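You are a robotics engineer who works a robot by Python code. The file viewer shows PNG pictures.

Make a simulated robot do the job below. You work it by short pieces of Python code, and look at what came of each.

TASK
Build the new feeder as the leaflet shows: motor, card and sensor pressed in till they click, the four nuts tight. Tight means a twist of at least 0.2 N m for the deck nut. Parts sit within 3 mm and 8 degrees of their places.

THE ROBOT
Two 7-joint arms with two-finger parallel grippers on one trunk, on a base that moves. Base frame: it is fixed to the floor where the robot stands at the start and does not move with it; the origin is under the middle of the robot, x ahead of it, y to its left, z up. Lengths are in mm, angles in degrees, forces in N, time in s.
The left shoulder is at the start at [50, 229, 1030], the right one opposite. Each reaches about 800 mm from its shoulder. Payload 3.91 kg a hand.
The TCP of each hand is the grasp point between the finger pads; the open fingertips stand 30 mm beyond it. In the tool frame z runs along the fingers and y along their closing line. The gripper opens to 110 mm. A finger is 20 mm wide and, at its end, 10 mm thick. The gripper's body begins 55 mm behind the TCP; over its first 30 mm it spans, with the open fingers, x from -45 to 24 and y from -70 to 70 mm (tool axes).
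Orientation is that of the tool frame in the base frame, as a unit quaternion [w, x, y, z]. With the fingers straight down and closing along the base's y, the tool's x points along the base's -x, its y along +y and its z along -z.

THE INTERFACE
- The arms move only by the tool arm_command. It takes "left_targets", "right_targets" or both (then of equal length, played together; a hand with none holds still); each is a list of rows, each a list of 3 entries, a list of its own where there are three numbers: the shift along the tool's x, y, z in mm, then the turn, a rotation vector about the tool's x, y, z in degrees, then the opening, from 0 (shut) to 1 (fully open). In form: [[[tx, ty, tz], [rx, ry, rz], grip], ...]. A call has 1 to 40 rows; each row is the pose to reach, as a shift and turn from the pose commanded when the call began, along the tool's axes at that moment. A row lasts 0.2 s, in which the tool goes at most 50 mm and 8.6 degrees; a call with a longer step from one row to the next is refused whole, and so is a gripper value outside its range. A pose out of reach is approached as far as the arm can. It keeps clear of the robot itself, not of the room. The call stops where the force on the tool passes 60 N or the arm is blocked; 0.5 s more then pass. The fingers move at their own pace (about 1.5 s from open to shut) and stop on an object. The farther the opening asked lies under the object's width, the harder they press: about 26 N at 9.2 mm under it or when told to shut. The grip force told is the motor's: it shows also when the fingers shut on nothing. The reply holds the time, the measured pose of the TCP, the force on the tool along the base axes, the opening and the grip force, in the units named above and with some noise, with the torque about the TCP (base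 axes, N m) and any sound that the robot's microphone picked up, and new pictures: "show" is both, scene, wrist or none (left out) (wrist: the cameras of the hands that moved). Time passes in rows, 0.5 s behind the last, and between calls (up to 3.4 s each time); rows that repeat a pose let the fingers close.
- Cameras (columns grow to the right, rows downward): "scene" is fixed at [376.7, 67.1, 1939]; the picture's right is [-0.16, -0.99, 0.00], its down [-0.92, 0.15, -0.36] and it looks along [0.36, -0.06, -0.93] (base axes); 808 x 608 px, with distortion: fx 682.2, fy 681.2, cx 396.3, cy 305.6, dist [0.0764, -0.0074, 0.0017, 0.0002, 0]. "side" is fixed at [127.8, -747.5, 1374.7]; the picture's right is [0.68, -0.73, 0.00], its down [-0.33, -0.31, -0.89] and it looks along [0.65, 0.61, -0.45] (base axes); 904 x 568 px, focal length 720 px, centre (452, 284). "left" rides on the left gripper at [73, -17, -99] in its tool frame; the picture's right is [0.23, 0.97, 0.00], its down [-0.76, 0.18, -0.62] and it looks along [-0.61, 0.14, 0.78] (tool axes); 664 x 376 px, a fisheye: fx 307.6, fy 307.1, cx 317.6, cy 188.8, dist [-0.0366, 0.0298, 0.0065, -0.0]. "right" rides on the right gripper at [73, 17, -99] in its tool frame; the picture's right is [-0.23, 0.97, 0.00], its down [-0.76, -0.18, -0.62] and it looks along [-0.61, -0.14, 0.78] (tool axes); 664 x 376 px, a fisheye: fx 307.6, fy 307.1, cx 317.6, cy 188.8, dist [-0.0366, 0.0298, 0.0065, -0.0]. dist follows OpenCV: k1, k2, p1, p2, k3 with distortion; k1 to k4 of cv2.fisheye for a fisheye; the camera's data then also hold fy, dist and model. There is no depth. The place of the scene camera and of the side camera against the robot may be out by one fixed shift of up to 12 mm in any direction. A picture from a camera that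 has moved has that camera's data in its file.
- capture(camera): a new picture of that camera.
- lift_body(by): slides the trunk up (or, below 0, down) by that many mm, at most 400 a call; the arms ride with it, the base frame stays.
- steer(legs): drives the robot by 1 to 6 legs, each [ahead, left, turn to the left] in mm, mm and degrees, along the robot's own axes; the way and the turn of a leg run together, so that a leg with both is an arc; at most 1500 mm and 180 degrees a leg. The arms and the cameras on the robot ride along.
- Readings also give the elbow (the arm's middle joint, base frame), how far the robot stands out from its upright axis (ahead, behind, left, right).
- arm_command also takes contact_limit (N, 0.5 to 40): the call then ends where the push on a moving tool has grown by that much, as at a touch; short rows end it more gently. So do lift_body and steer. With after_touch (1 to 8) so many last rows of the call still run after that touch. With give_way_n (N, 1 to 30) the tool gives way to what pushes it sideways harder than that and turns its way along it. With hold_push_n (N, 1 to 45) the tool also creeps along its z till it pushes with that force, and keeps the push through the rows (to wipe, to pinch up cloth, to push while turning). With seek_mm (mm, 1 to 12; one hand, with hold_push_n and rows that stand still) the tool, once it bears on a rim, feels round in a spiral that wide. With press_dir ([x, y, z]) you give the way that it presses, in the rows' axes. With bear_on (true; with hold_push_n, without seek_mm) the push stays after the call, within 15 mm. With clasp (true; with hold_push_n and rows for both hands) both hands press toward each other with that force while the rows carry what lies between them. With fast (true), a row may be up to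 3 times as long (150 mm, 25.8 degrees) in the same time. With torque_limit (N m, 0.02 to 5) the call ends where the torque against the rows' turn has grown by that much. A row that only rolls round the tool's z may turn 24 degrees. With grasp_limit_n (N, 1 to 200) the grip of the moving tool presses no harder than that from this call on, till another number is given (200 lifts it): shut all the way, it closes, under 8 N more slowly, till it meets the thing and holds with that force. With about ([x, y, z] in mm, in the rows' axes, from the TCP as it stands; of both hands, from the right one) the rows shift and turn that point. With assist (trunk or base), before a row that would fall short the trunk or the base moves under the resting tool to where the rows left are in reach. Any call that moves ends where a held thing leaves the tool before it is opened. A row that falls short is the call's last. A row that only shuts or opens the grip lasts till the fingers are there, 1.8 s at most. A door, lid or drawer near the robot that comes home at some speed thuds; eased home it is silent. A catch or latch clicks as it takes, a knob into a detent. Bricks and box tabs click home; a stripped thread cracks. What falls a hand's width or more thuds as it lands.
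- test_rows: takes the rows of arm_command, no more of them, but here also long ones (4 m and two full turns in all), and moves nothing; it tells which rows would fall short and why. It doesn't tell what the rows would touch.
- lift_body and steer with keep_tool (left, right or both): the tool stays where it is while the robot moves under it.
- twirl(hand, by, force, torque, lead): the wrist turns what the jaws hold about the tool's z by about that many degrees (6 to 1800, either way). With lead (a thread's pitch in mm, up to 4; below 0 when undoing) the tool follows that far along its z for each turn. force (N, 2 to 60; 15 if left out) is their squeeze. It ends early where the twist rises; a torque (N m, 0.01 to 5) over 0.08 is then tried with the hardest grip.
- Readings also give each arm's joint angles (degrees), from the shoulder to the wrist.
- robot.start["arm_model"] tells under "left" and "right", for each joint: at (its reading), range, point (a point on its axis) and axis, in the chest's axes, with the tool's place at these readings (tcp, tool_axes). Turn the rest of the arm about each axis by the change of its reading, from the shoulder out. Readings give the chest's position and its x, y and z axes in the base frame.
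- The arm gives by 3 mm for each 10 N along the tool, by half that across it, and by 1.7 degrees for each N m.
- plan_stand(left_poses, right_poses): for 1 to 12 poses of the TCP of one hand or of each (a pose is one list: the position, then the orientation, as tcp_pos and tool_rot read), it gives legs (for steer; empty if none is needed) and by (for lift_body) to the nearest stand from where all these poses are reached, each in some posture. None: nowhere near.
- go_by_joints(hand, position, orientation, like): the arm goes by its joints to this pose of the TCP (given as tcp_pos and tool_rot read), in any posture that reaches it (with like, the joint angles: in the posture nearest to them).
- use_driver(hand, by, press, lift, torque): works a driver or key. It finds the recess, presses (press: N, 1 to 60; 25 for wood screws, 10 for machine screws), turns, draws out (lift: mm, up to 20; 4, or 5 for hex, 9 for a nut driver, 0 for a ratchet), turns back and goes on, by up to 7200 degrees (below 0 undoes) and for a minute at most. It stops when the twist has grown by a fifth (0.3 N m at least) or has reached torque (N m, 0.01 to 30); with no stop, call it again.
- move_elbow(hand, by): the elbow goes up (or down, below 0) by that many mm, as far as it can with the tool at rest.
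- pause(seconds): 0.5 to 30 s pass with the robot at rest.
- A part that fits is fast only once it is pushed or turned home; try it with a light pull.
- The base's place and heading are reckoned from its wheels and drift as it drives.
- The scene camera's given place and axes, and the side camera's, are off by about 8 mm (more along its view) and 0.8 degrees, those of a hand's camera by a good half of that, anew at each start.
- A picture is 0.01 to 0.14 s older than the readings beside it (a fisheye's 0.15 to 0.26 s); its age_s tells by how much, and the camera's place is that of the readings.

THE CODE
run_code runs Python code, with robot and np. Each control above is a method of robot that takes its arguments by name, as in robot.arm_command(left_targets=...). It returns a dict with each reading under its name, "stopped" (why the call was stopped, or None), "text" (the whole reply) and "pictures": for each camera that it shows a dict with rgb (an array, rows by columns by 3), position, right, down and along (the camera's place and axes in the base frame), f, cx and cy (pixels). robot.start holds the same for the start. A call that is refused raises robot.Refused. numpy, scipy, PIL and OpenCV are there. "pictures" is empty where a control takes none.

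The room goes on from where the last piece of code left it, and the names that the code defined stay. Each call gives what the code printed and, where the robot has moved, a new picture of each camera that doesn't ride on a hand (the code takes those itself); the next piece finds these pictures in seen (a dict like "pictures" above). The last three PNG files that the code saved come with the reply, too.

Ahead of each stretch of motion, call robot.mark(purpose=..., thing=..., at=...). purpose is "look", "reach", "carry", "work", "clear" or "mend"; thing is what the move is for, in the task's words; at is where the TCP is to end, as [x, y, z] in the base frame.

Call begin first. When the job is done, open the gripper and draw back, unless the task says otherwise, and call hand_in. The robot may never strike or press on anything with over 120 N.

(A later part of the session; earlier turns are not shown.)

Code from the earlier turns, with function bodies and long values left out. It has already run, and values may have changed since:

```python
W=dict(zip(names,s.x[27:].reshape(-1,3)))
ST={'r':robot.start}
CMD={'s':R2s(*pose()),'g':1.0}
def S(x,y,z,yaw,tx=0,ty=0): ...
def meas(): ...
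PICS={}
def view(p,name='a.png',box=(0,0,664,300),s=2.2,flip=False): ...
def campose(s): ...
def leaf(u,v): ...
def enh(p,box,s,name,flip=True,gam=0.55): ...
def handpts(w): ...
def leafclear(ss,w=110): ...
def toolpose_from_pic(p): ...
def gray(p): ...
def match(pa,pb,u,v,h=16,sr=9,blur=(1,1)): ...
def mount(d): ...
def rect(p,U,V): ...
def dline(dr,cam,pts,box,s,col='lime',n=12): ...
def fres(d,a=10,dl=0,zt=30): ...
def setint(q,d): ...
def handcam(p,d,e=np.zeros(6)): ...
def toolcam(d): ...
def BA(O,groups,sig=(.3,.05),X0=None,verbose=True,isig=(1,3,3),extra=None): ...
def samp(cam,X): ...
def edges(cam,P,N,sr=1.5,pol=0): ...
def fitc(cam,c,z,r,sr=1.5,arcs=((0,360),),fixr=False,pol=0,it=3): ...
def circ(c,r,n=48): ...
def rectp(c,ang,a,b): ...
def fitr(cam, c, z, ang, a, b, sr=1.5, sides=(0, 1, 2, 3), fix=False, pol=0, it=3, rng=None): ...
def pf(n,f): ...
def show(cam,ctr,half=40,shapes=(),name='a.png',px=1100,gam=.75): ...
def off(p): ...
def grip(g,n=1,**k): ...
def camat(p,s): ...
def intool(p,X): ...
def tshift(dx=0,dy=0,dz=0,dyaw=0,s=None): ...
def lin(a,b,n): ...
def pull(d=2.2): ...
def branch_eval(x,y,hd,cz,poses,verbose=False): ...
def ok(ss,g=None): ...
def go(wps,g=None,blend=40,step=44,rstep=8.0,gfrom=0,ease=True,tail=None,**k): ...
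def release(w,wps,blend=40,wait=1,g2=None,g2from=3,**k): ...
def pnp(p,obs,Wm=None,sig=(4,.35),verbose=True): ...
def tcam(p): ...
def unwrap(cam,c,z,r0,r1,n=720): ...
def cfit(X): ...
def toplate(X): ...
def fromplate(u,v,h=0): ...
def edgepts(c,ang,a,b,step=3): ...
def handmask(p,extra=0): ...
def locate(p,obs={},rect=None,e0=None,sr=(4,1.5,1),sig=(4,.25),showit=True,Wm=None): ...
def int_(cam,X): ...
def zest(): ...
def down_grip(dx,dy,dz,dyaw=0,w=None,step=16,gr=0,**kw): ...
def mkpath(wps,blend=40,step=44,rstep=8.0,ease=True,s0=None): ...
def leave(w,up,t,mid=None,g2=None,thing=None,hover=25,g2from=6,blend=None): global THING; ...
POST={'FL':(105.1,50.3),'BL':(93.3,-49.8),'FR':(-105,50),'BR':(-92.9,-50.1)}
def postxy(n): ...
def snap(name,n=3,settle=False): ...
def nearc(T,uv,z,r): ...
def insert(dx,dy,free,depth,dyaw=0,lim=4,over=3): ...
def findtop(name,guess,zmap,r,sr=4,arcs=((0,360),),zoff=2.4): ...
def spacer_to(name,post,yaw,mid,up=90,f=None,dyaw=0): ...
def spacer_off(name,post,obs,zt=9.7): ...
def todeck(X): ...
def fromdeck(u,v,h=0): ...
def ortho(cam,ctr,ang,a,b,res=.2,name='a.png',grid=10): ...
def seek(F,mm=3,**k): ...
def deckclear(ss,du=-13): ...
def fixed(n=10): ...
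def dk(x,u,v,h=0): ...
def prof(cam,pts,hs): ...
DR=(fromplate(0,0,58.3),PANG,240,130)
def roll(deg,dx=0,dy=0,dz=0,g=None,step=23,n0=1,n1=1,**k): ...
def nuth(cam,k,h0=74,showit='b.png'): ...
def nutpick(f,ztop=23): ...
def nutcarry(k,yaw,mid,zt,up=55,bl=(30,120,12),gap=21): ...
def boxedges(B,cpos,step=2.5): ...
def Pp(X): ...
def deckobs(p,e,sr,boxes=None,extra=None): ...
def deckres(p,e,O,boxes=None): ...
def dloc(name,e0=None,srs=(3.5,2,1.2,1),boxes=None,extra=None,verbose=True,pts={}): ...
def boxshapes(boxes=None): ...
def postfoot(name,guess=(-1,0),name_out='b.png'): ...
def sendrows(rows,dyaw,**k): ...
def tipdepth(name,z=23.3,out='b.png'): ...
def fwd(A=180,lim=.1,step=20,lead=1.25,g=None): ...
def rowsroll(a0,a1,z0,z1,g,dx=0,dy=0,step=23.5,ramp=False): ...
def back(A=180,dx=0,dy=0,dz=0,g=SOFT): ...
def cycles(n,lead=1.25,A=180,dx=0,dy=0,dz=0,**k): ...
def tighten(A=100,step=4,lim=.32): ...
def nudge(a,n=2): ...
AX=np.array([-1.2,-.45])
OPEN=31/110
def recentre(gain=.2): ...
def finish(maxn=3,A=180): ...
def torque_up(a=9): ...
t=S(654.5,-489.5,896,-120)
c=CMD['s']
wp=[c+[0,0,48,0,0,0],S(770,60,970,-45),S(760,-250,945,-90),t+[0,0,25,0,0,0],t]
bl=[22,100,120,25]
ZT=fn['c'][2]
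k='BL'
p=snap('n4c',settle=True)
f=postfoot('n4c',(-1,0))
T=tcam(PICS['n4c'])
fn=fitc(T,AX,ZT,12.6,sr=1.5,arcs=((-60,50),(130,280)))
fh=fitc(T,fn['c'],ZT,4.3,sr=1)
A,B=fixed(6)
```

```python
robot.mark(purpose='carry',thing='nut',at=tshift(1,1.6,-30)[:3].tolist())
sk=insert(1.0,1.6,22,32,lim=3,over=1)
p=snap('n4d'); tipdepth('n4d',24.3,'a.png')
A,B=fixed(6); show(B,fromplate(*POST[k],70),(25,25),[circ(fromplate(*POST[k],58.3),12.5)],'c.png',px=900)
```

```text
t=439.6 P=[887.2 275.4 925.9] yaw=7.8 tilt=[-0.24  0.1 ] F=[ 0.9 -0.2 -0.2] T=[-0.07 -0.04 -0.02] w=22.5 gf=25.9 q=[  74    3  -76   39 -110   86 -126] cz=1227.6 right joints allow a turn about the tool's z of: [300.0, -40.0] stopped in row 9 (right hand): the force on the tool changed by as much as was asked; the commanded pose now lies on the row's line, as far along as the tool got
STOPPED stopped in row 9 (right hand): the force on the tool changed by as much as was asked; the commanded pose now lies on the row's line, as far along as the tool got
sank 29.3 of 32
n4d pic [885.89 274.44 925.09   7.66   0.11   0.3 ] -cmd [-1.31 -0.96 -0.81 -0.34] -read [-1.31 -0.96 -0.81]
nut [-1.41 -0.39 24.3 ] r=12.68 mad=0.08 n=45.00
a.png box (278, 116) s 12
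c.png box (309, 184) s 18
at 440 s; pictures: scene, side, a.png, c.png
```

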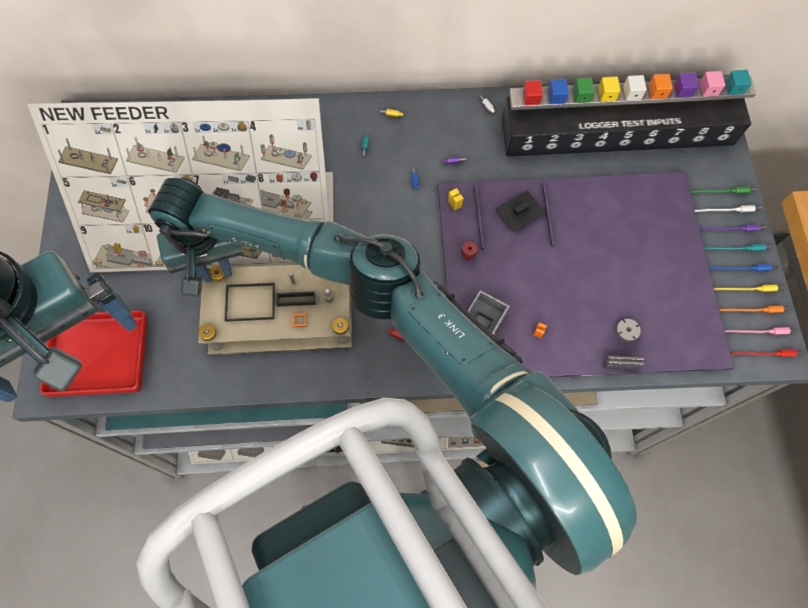

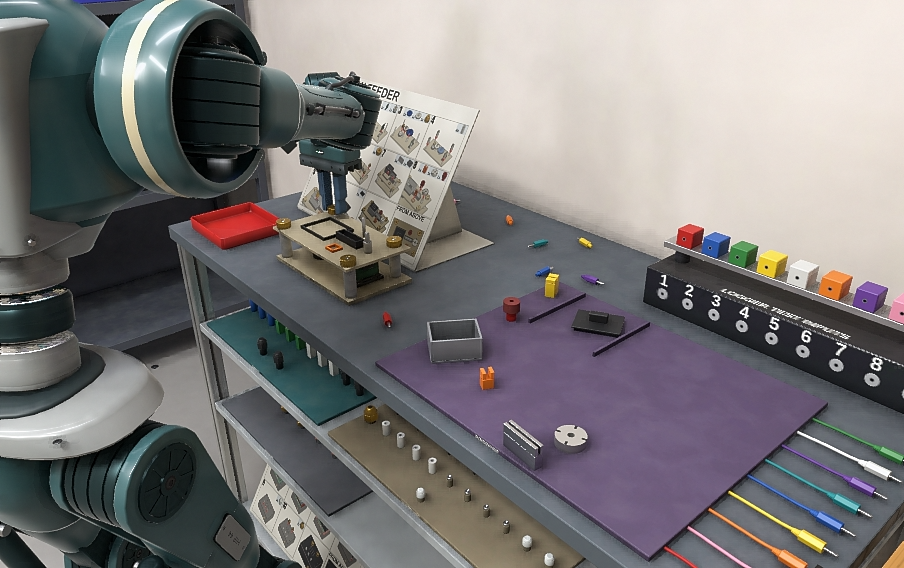

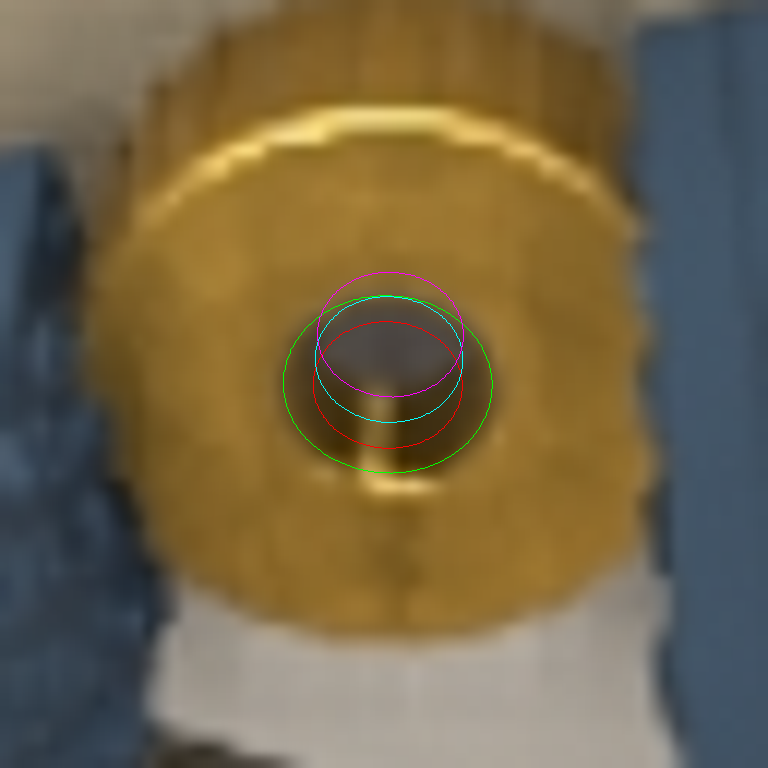

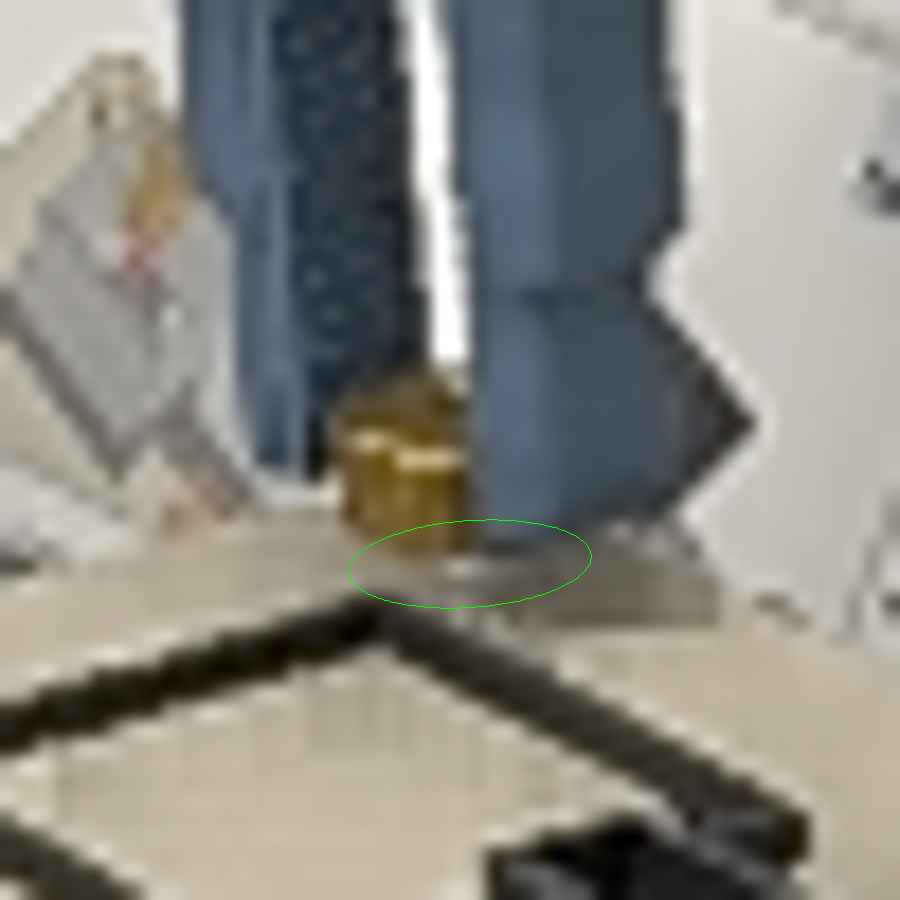

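```python
robot.mark(purpose='work',thing='nut',at=(CMD['s'][:3]-[0,0,3.5]).tolist())
r=roll(180,n0=1,n1=0,hold_push_n=4,torque_limit=.2); assert not r['stopped']
r=cycles(2,dz=-1.3,lead=.8,**recentre()); assert not r['stopped']
p=snap('n4e'); tipdepth('n4e',24.8,'a.png')
r=cycles(2,lead=.8,**recentre()); assert not r['stopped']
p=snap('n4f'); tipdepth('n4f',25.3,'b.png')
A,B=fixed(6); show(B,fromplate(*POST[k],70),(25,25),[circ(fromplate(*POST[k],58.3),12.5)],'c.png',px=900)
```

```text
t=442.1 P=[886.7 274.2 924.5] yaw=-172.3 tilt=[0.09 0.35] F=[3.  0.4 2.8] T=[-0.07  0.02  0.  ] w=22.5 gf=26.4 q=[  71    2  -68   40 -118   88   53] cz=1227.6 right joints allow a turn about the tool's z of: [120.0, -220.0]
t=451.8 P=[886.6 275.6 924.2] yaw=-172.4 tilt=[-0.36  0.21] F=[-1.7 -3.1  1. ] T=[0.05 0.01 0.01] w=23.6 gf=15.5 q=[  71    2  -69   39 -117   88   52] cz=1228.1 right joints allow a turn about the tool's z of: [120.0, -220.0]
n4e pic [ 886.71  274.7   923.45 -172.36    0.13    0.4 ] -cmd [ 0.11 -0.9  -0.75  0.07] -read [ 0.11 -0.9  -0.75]
nut [-1.41 -0.46 24.8 ] r=12.18 mad=0.10 n=50.00
a.png box (278, 115) s 12
t=461.0 P=[887.6 275.5 921.8] yaw=-172.0 tilt=[-0.23 -0.02] F=[-0.3  0.1 -0.2] T=[-0.06  0.    0.03] w=24.6 gf=16.8 q=[  71    2  -69   39 -117   88   52] cz=1228.2 right joints allow a turn about the tool's z of: [120.0, -220.0]
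n4f pic [ 886.02  274.81  923.53 -172.12    0.09    0.32] -cmd [-1.58 -0.69  1.73 -0.14] -read [-1.58 -0.69  1.73]
nut [-1.62 -0.54 25.3 ] r=12.24 mad=0.08 n=52.00
b.png box (278, 115) s 12
c.png box (309, 184) s 18
at 461 s; pictures: scene, side, a.png, b.png, c.png
```

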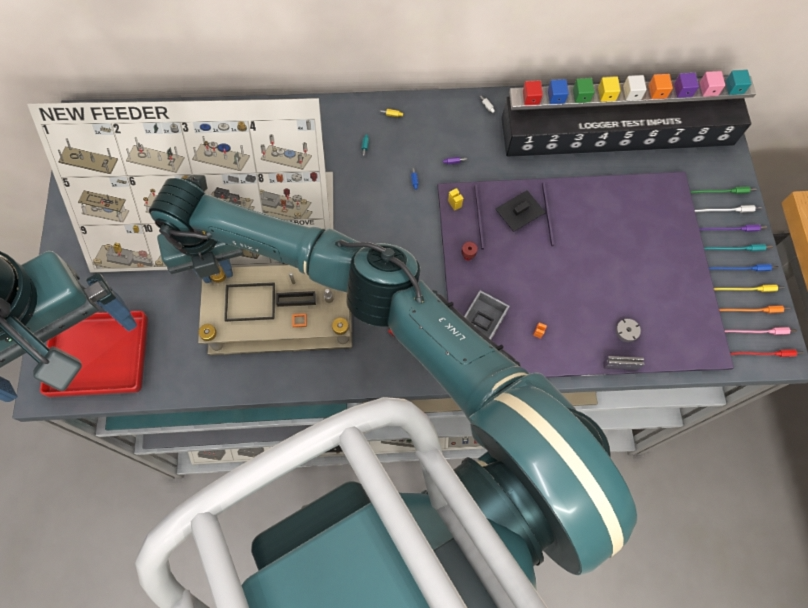

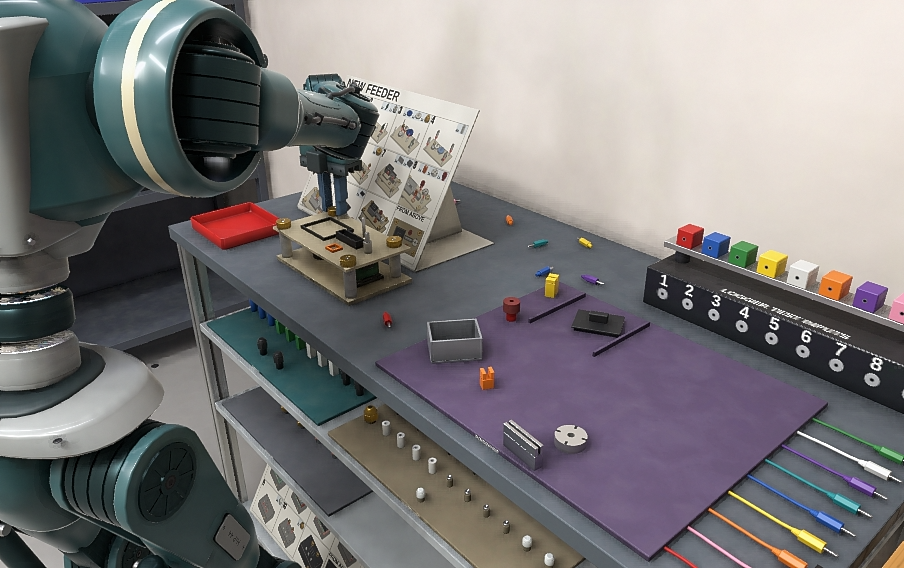

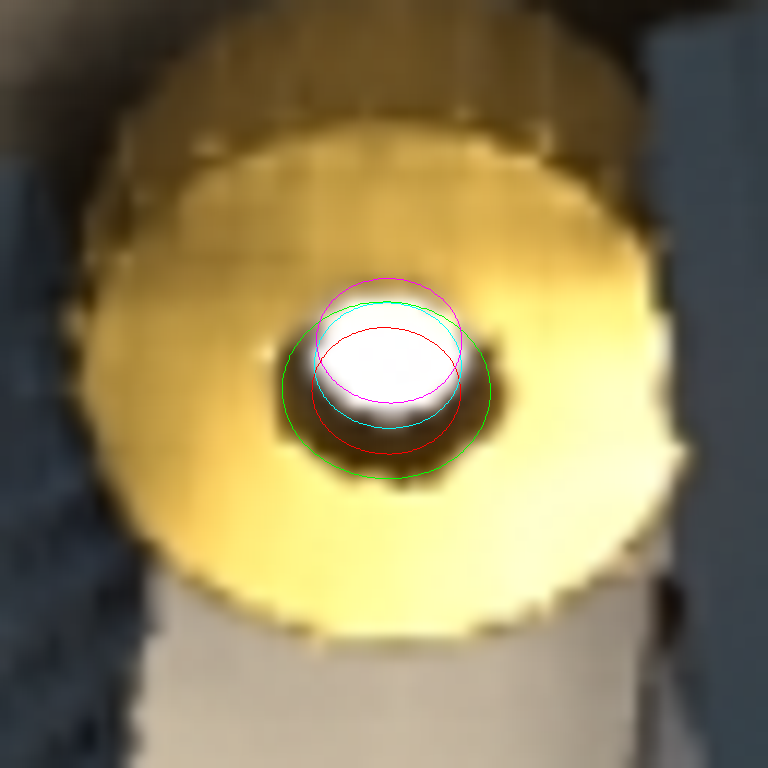

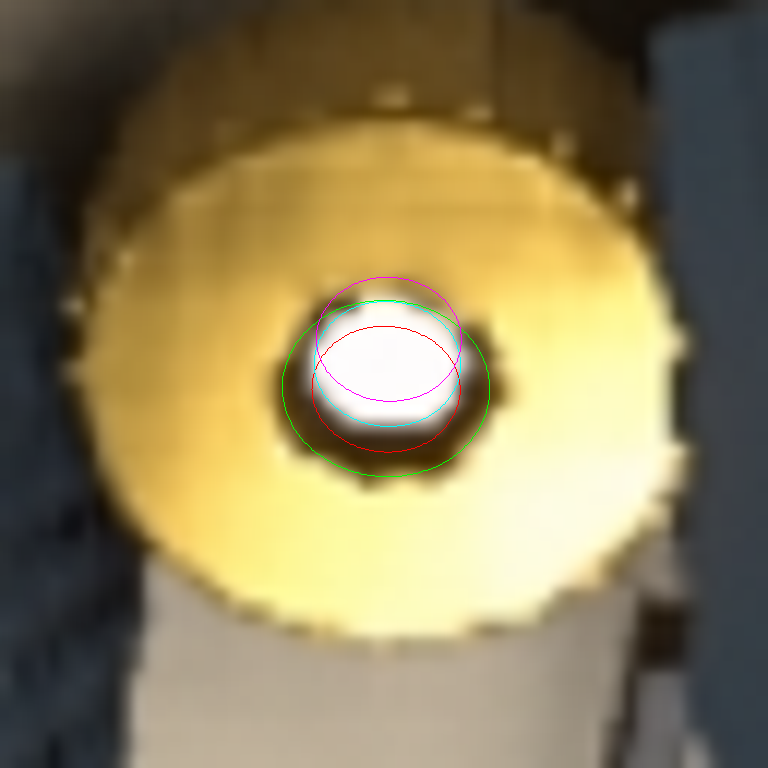

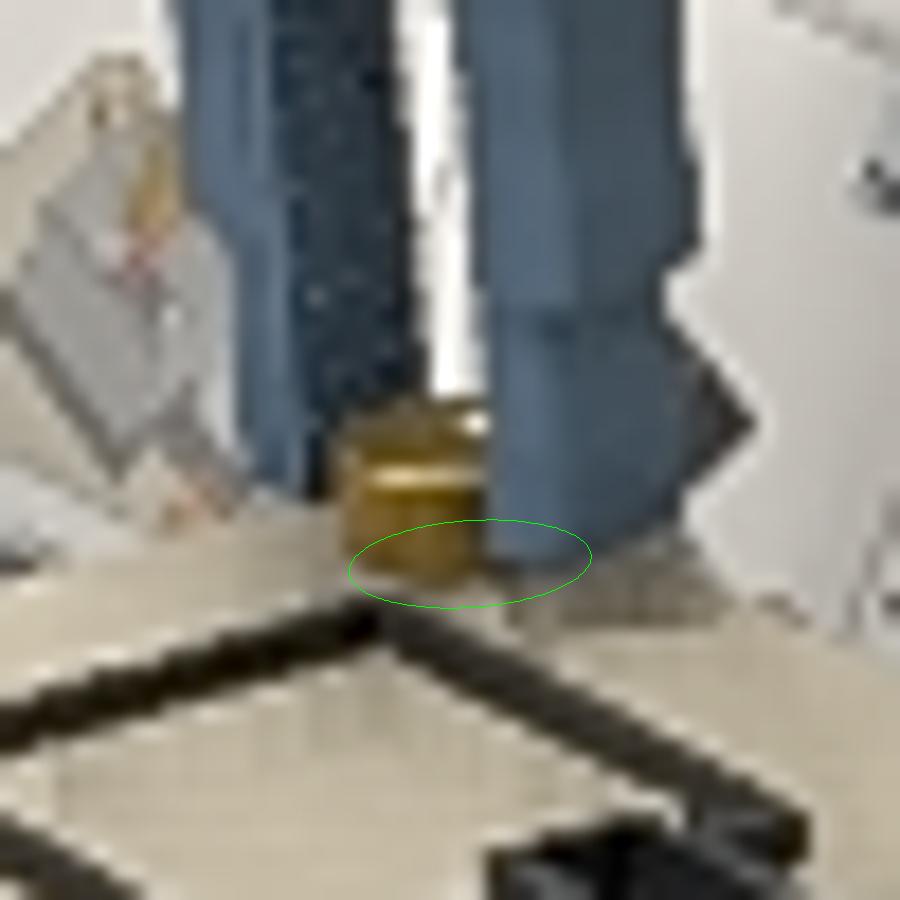

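```python
r=cycles(2,lead=.4,**recentre()); assert not r['stopped']
for i in range(3):
    back(**recentre()); r=fwd(step=18,lim=.11,lead=.4)
    if r['stopped'] or r['right_wrist_torque'][2]>.11: break
print(i,r['stopped'],CMD['s'])
p=snap('n4g'); tipdepth('n4g',25.8,'a.png')
```

```text
t=470.5 P=[883.9 274.9 922.4] yaw=-172.2 tilt=[-1.25 -0.2 ] F=[-8.8 -1.8  1.3] T=[-0.08  0.25  0.01] w=22.9 gf=12.3 q=[  72    2  -71   38 -114   88   52] cz=1227.0 right joints allow a turn about the tool's z of: [120.0, -220.0]
t=474.3 P=[885.2 274.2 923. ] yaw=8.1 tilt=[-0.24  0.21] F=[ 0.1 -0.5 -0.1] T=[ 0.   -0.03 -0.01] w=22.9 gf=13.3 q=[  76    3  -83   40 -103   83 -126] cz=1227.3 right joints allow a turn about the tool's z of: [300.0, -40.0]
t=476.0 P=[886.6 277.  922.8] yaw=-74.7 tilt=[-0.16  0.55] F=[-0.5 -0.5  0.1] T=[ 0.03 -0.05  0.  ] w=22.9 gf=12.5 q=[  74    3  -78   39 -108   84  -44] cz=1226.5 right joints allow a turn about the tool's z of: [220.0, -130.0] stopped in row 6 (right hand): the torque grew by the amount asked; the commanded pose is now the measured one
turned 83
0 stopped in row 6 (right hand): the torque grew by the amount asked; the commanded pose is now the measured one [886.6  277.   922.8  -74.73   0.55   0.16]
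n4g pic [885.98 275.55 922.72 -74.65   0.6    0.11] -cmd [-0.62 -1.45 -0.08  0.08] -read [-0.62 -1.45 -0.08]
nut [-2.55 -0.34 25.8 ] r=12.64 mad=0.14 n=41.00
a.png box (279, 116) s 12
at 476 s; pictures: scene, side, a.png
```

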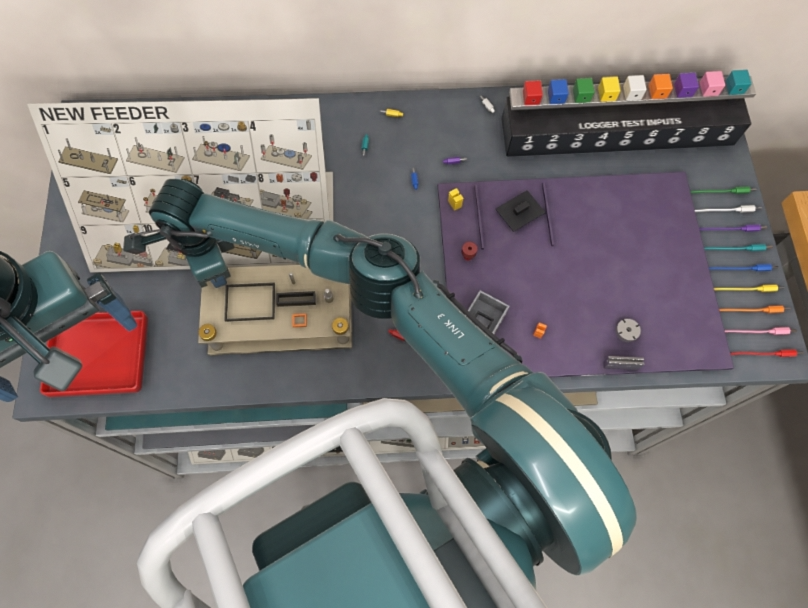

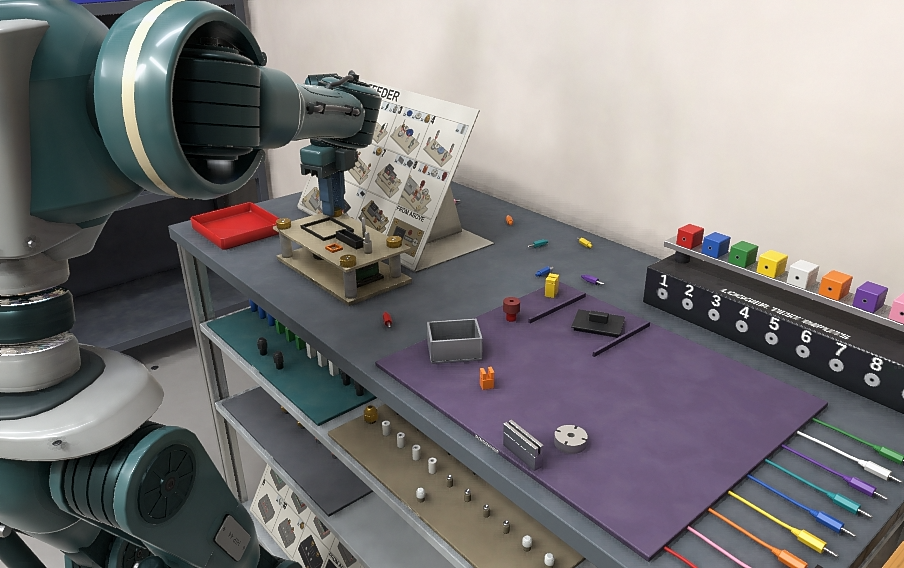

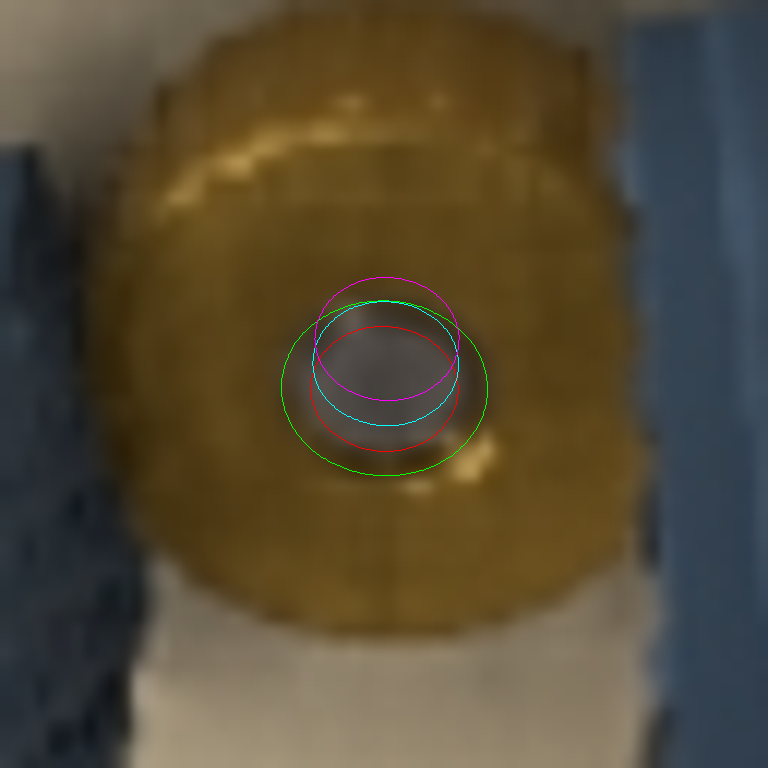

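```python
r=tighten(A=130,step=10,lim=.16)
p=snap('n4h'); tipdepth('n4h',26,'a.png')
```

```text
t=479.4 P=[888.7 273.4 923.4] yaw=155.3 tilt=[0.16 0.2 ] F=[ 4.5 -2.7 -1.1] T=[ 0.01 -0.17  0.04] w=22.7 gf=25.3 q=[  72    2  -70   39 -116   87   85] cz=1227.8 right joints allow a turn about the tool's z of: [90.0, -260.0]
turned 130.0
n4h pic [ 888.21  274.83  922.5  -204.72    0.03   -0.21] -cmd [-0.49  1.43 -0.9  -0.01] -read [-0.49  1.43 -0.9 ]
nut [-2.68 -0.06 26.  ] r=12.10 mad=0.10 n=51.00
a.png box (279, 116) s 12
at 479 s; pictures: scene, side, a.png
```

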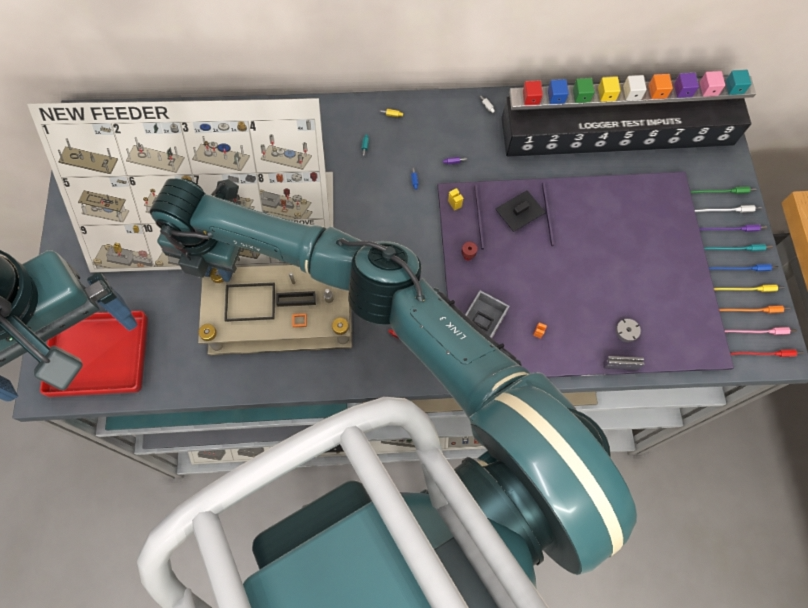

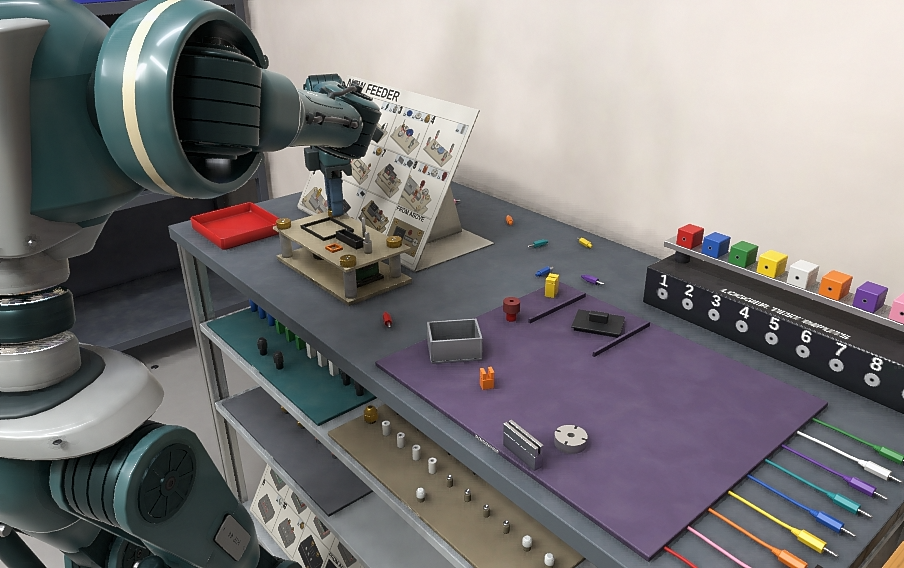

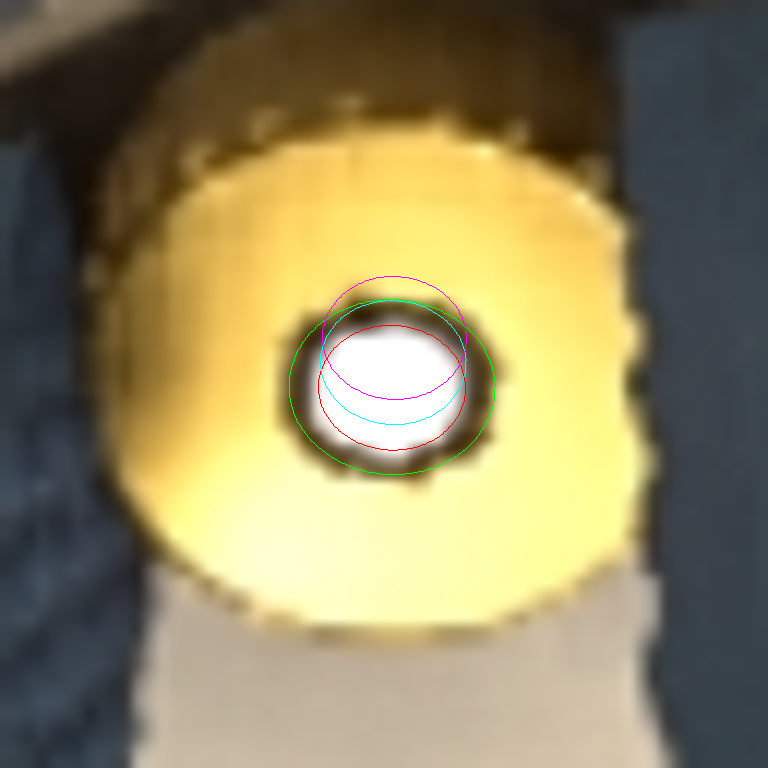

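```python
y0=CMD['s'][3]; r=sendrows(rowsroll(0,60,0,0,0,step=6),-60,torque_limit=.2); print('turned',y0-CMD['s'][3])
```

```text
t=480.7 P=[888.5 273.  923.6] yaw=137.7 tilt=[-0.07  0.15] F=[1.3 1.1 1. ] T=[-0.07  0.02 -0.07] w=22.7 gf=25.3 q=[  71    2  -69   39 -117   88  102] cz=1227.7 right joints allow a turn about the tool's z of: [70.0, -270.0] stopped in row 5 (right hand): the torque grew by the amount asked; the commanded pose is now the measured one
turned 17.59563657967601
at 481 s; pictures: scene, side
```

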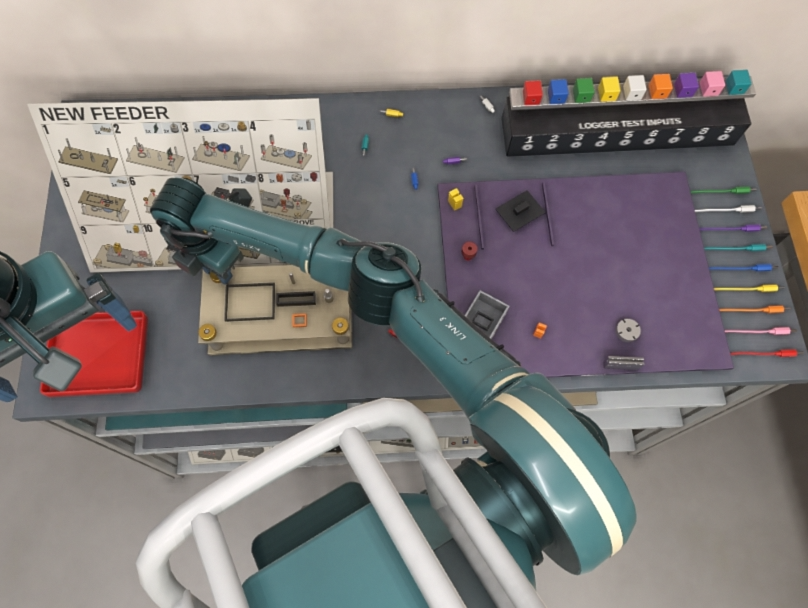

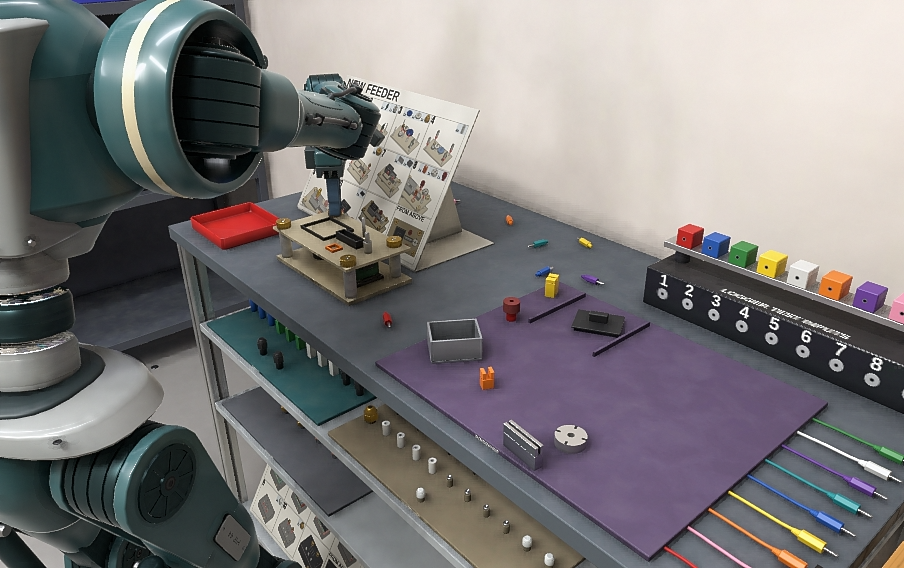

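```python
r=nudge(8,3); print(r['right_mean force'])
p=snap('n4i'); view(p,'a.png')
A,B=fixed(6); show(B,fromplate(*POST[k],70),(25,25),[circ(fromplate(*POST[k],58.3),12.5)],'c.png',px=900)
```

```text
t=481.8 P=[888.7 273.1 922.6] yaw=130.1 tilt=[ 0.21 -0.1 ] F=[-0.5 -0.2 -0.1] T=[-0.09  0.03  0.15] w=22.7 gf=25.6 q=[  71    2  -69   40 -118   88  110] cz=1227.7 right joints allow a turn about the tool's z of: [60.0, -280.0]
turned 7.6 Tz 0.15 ['left_mean force', 'right_mean force']
[0.66, 0.35, 0.07]
n4i pic [ 887.23  272.54  923.31 -229.88   -0.19   -0.29] -cmd [-1.47 -0.56  0.71  0.02] -read [-1.47 -0.56  0.71]
c.png box (309, 184) s 18
at 482 s; pictures: scene, side, a.png, c.png
```

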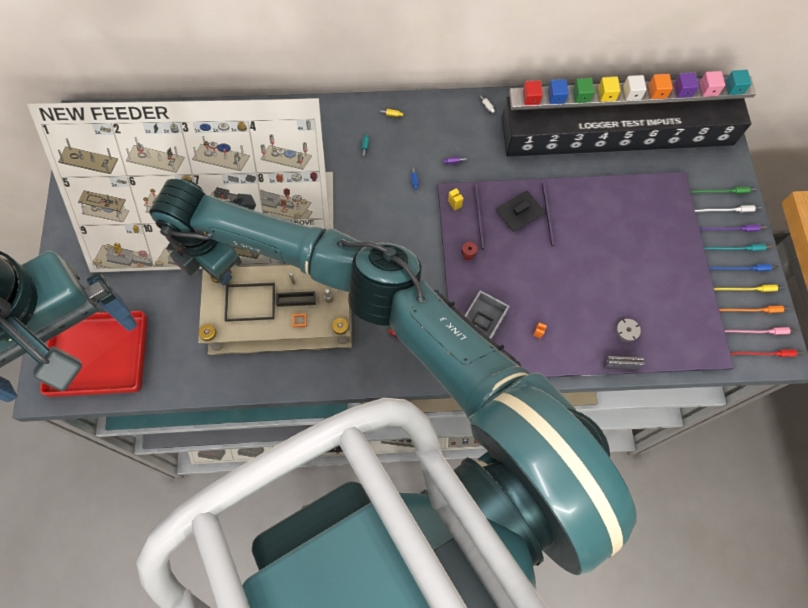

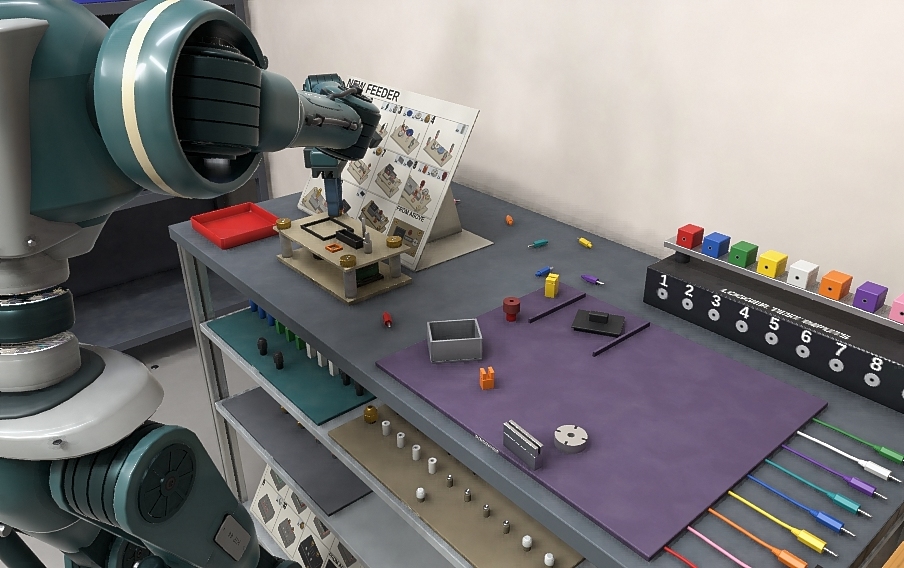

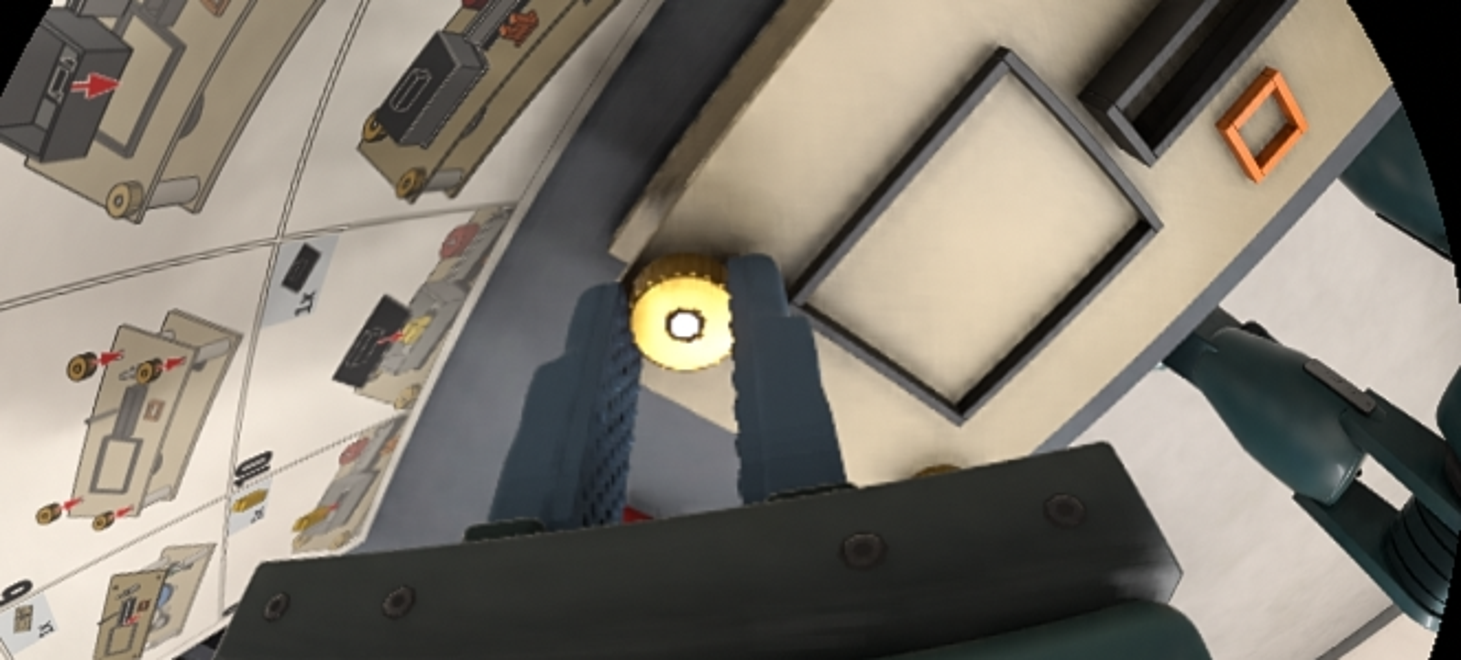

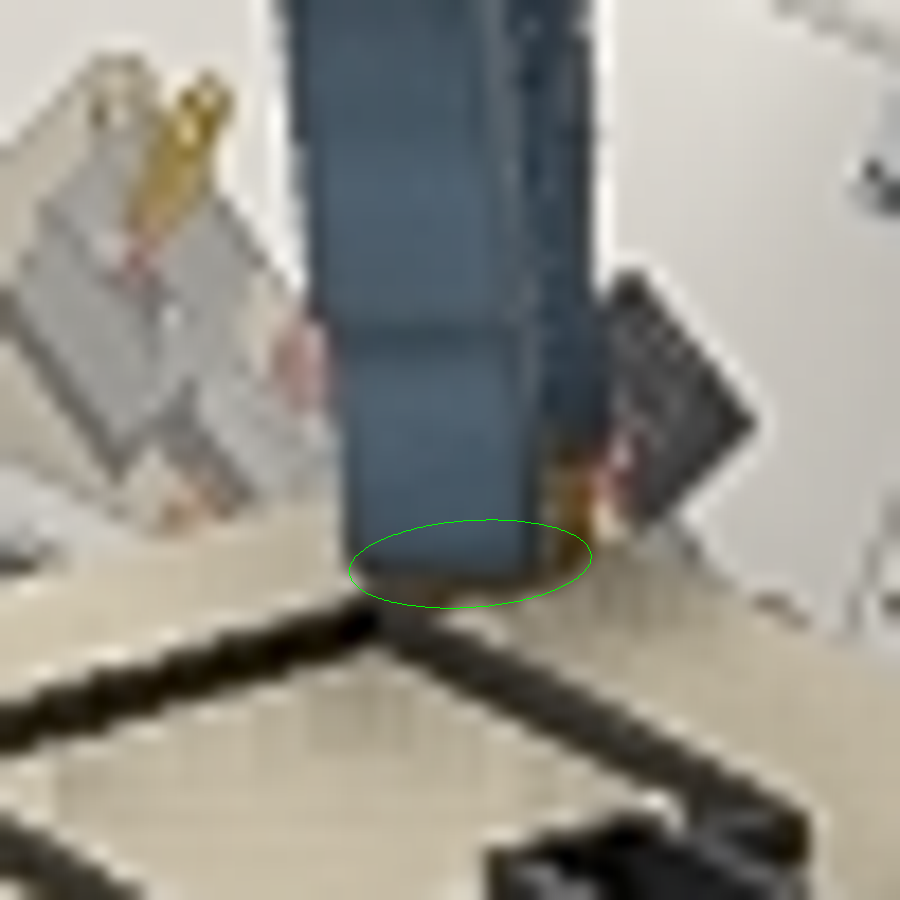

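```python
r=nudge(12,4); print(r['right_mean force'])
```

```text
t=483.1 P=[888.3 273.  922.6] yaw=118.5 tilt=[0.31 0.08] F=[0.  0.3 0.7] T=[0.01 0.01 0.26] w=23.5 gf=26.2 q=[  71    2  -68   40 -118   88  122] cz=1227.7 right joints allow a turn about the tool's z of: [50.0, -290.0]
turned 11.6 Tz 0.26 ['left_mean force', 'right_mean force']
[-0.22, -0.01, -0.04]
at 483 s; pictures: scene, side
```

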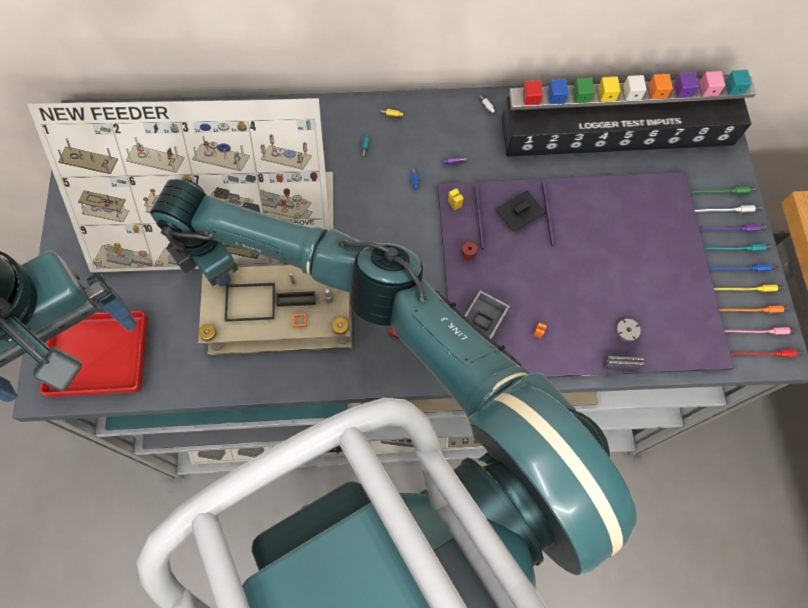

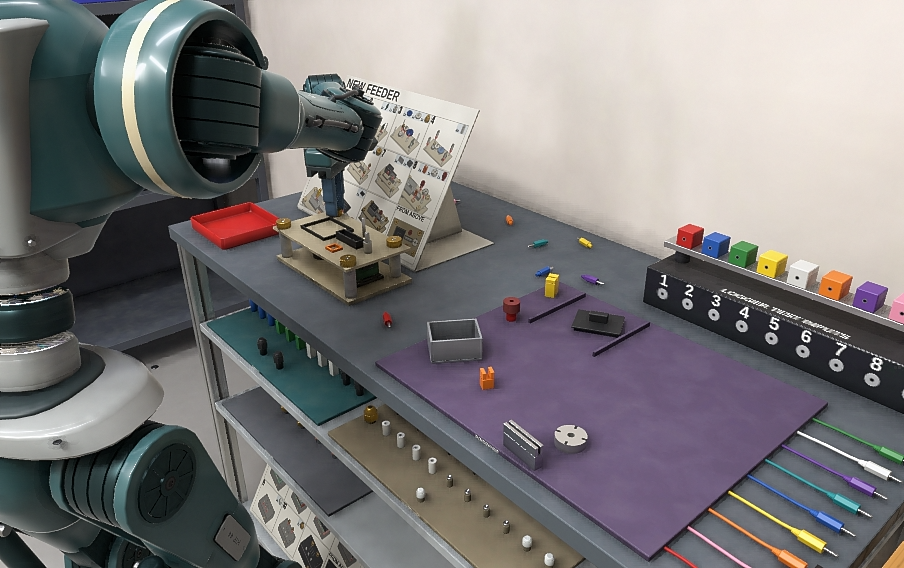

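```python
r=nudge(8,3); print(r['right_mean force'])
```

```text
t=484.2 P=[888.2 272.7 922.6] yaw=110.0 tilt=[ 0.41 -0.01] F=[-0.2 -0.8 -0.2] T=[-0.03 -0.02  0.18] w=23.2 gf=25.9 q=[  70    2  -68   40 -119   88  130] cz=1227.7 right joints allow a turn about the tool's z of: [40.0, -300.0]
turned 8.5 Tz 0.18 ['left_mean force', 'right_mean force']
[-0.57, -0.31, -0.23]
at 484 s; pictures: scene, side
```

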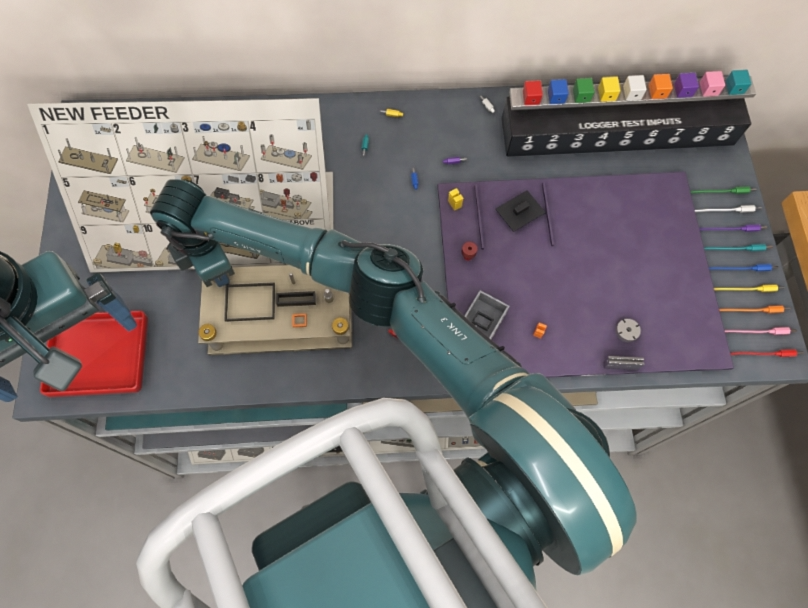

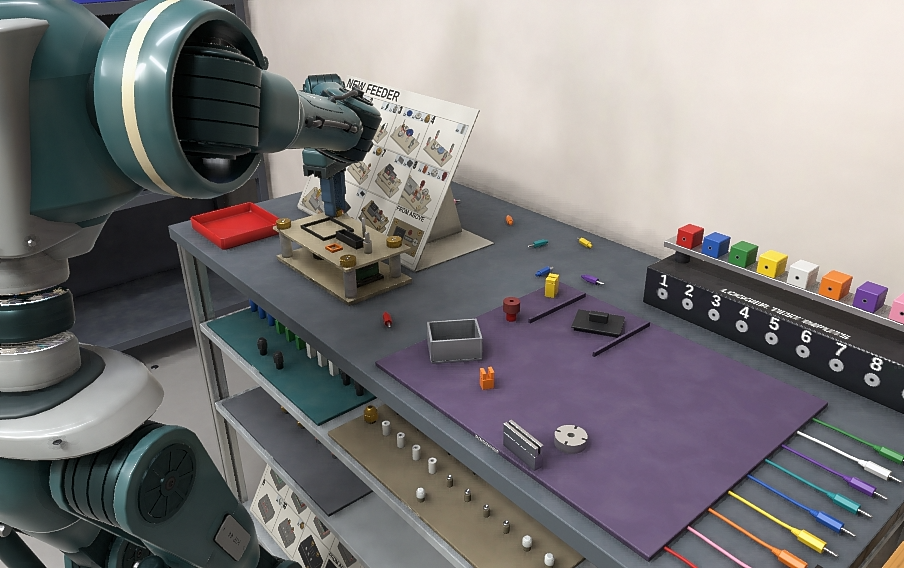

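```python
robot.mark(purpose='work',thing='nut',at=(CMD['s'][:3]-[0,0,4]).tolist())
rows=[[[0,0,0],[0,0,0],OPEN]]+rowsroll(0,-69,0,0,OPEN)+[[[0,0,4.2*(i+1)/5],[0,0,-69-8*(i+1)],OPEN] for i in range(5)]
rows+=[[[0,0,4.2],[0,0,-109],0]]
r=sendrows(rows,109)
p=snap('n4j'); tipdepth('n4j',22,'a.png')
r=nudge(7,3); print(r['right_mean force'])
p=snap('n4k'); tipdepth('n4k',22,'b.png')
```

```text
t=487.4 P=[886.3 275.2 919.1] yaw=-141.4 tilt=[-0.04  0.47] F=[-1.3  1.2 -0.2] T=[0.01 0.01 0.  ] w=23.1 gf=25.9 q=[  73    3  -76   39 -110   85   22] cz=1227.7 right joints allow a turn about the tool's z of: [150.0, -190.0]
n4j pic [ 886.69  273.81  918.79 -141.39    0.35   -0.01] -cmd [ 0.39 -1.39 -0.31 -0.03] -read [ 0.39 -1.39 -0.31]
nut [-0.45 -0.18 22.  ] r=12.01 mad=0.09 n=51.00
a.png box (278, 116) s 12
t=488.5 P=[887.2 274.9 920. ] yaw=-148.0 tilt=[0.05 0.25] F=[-1.2  2.9  1.6] T=[0.07 0.07 0.05] w=22.9 gf=25.9 q=[  73    3  -76   39 -111   85   29] cz=1226.7 right joints allow a turn about the tool's z of: [150.0, -200.0]
turned 6.6 Tz 0.05 ['left_mean force', 'right_mean force']
[-1.8, 2.21, 1.71]
n4k pic [ 885.09  274.01  919.09 -148.01    0.2    -0.02] -cmd [-2.11 -0.89 -0.91 -0.06] -read [-2.11 -0.89 -0.91]
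nut [ 0.21 -0.12 22.  ] r=11.99 mad=0.11 n=52.00
b.png box (277, 115) s 12
at 489 s; pictures: scene, side, a.png, b.png
```

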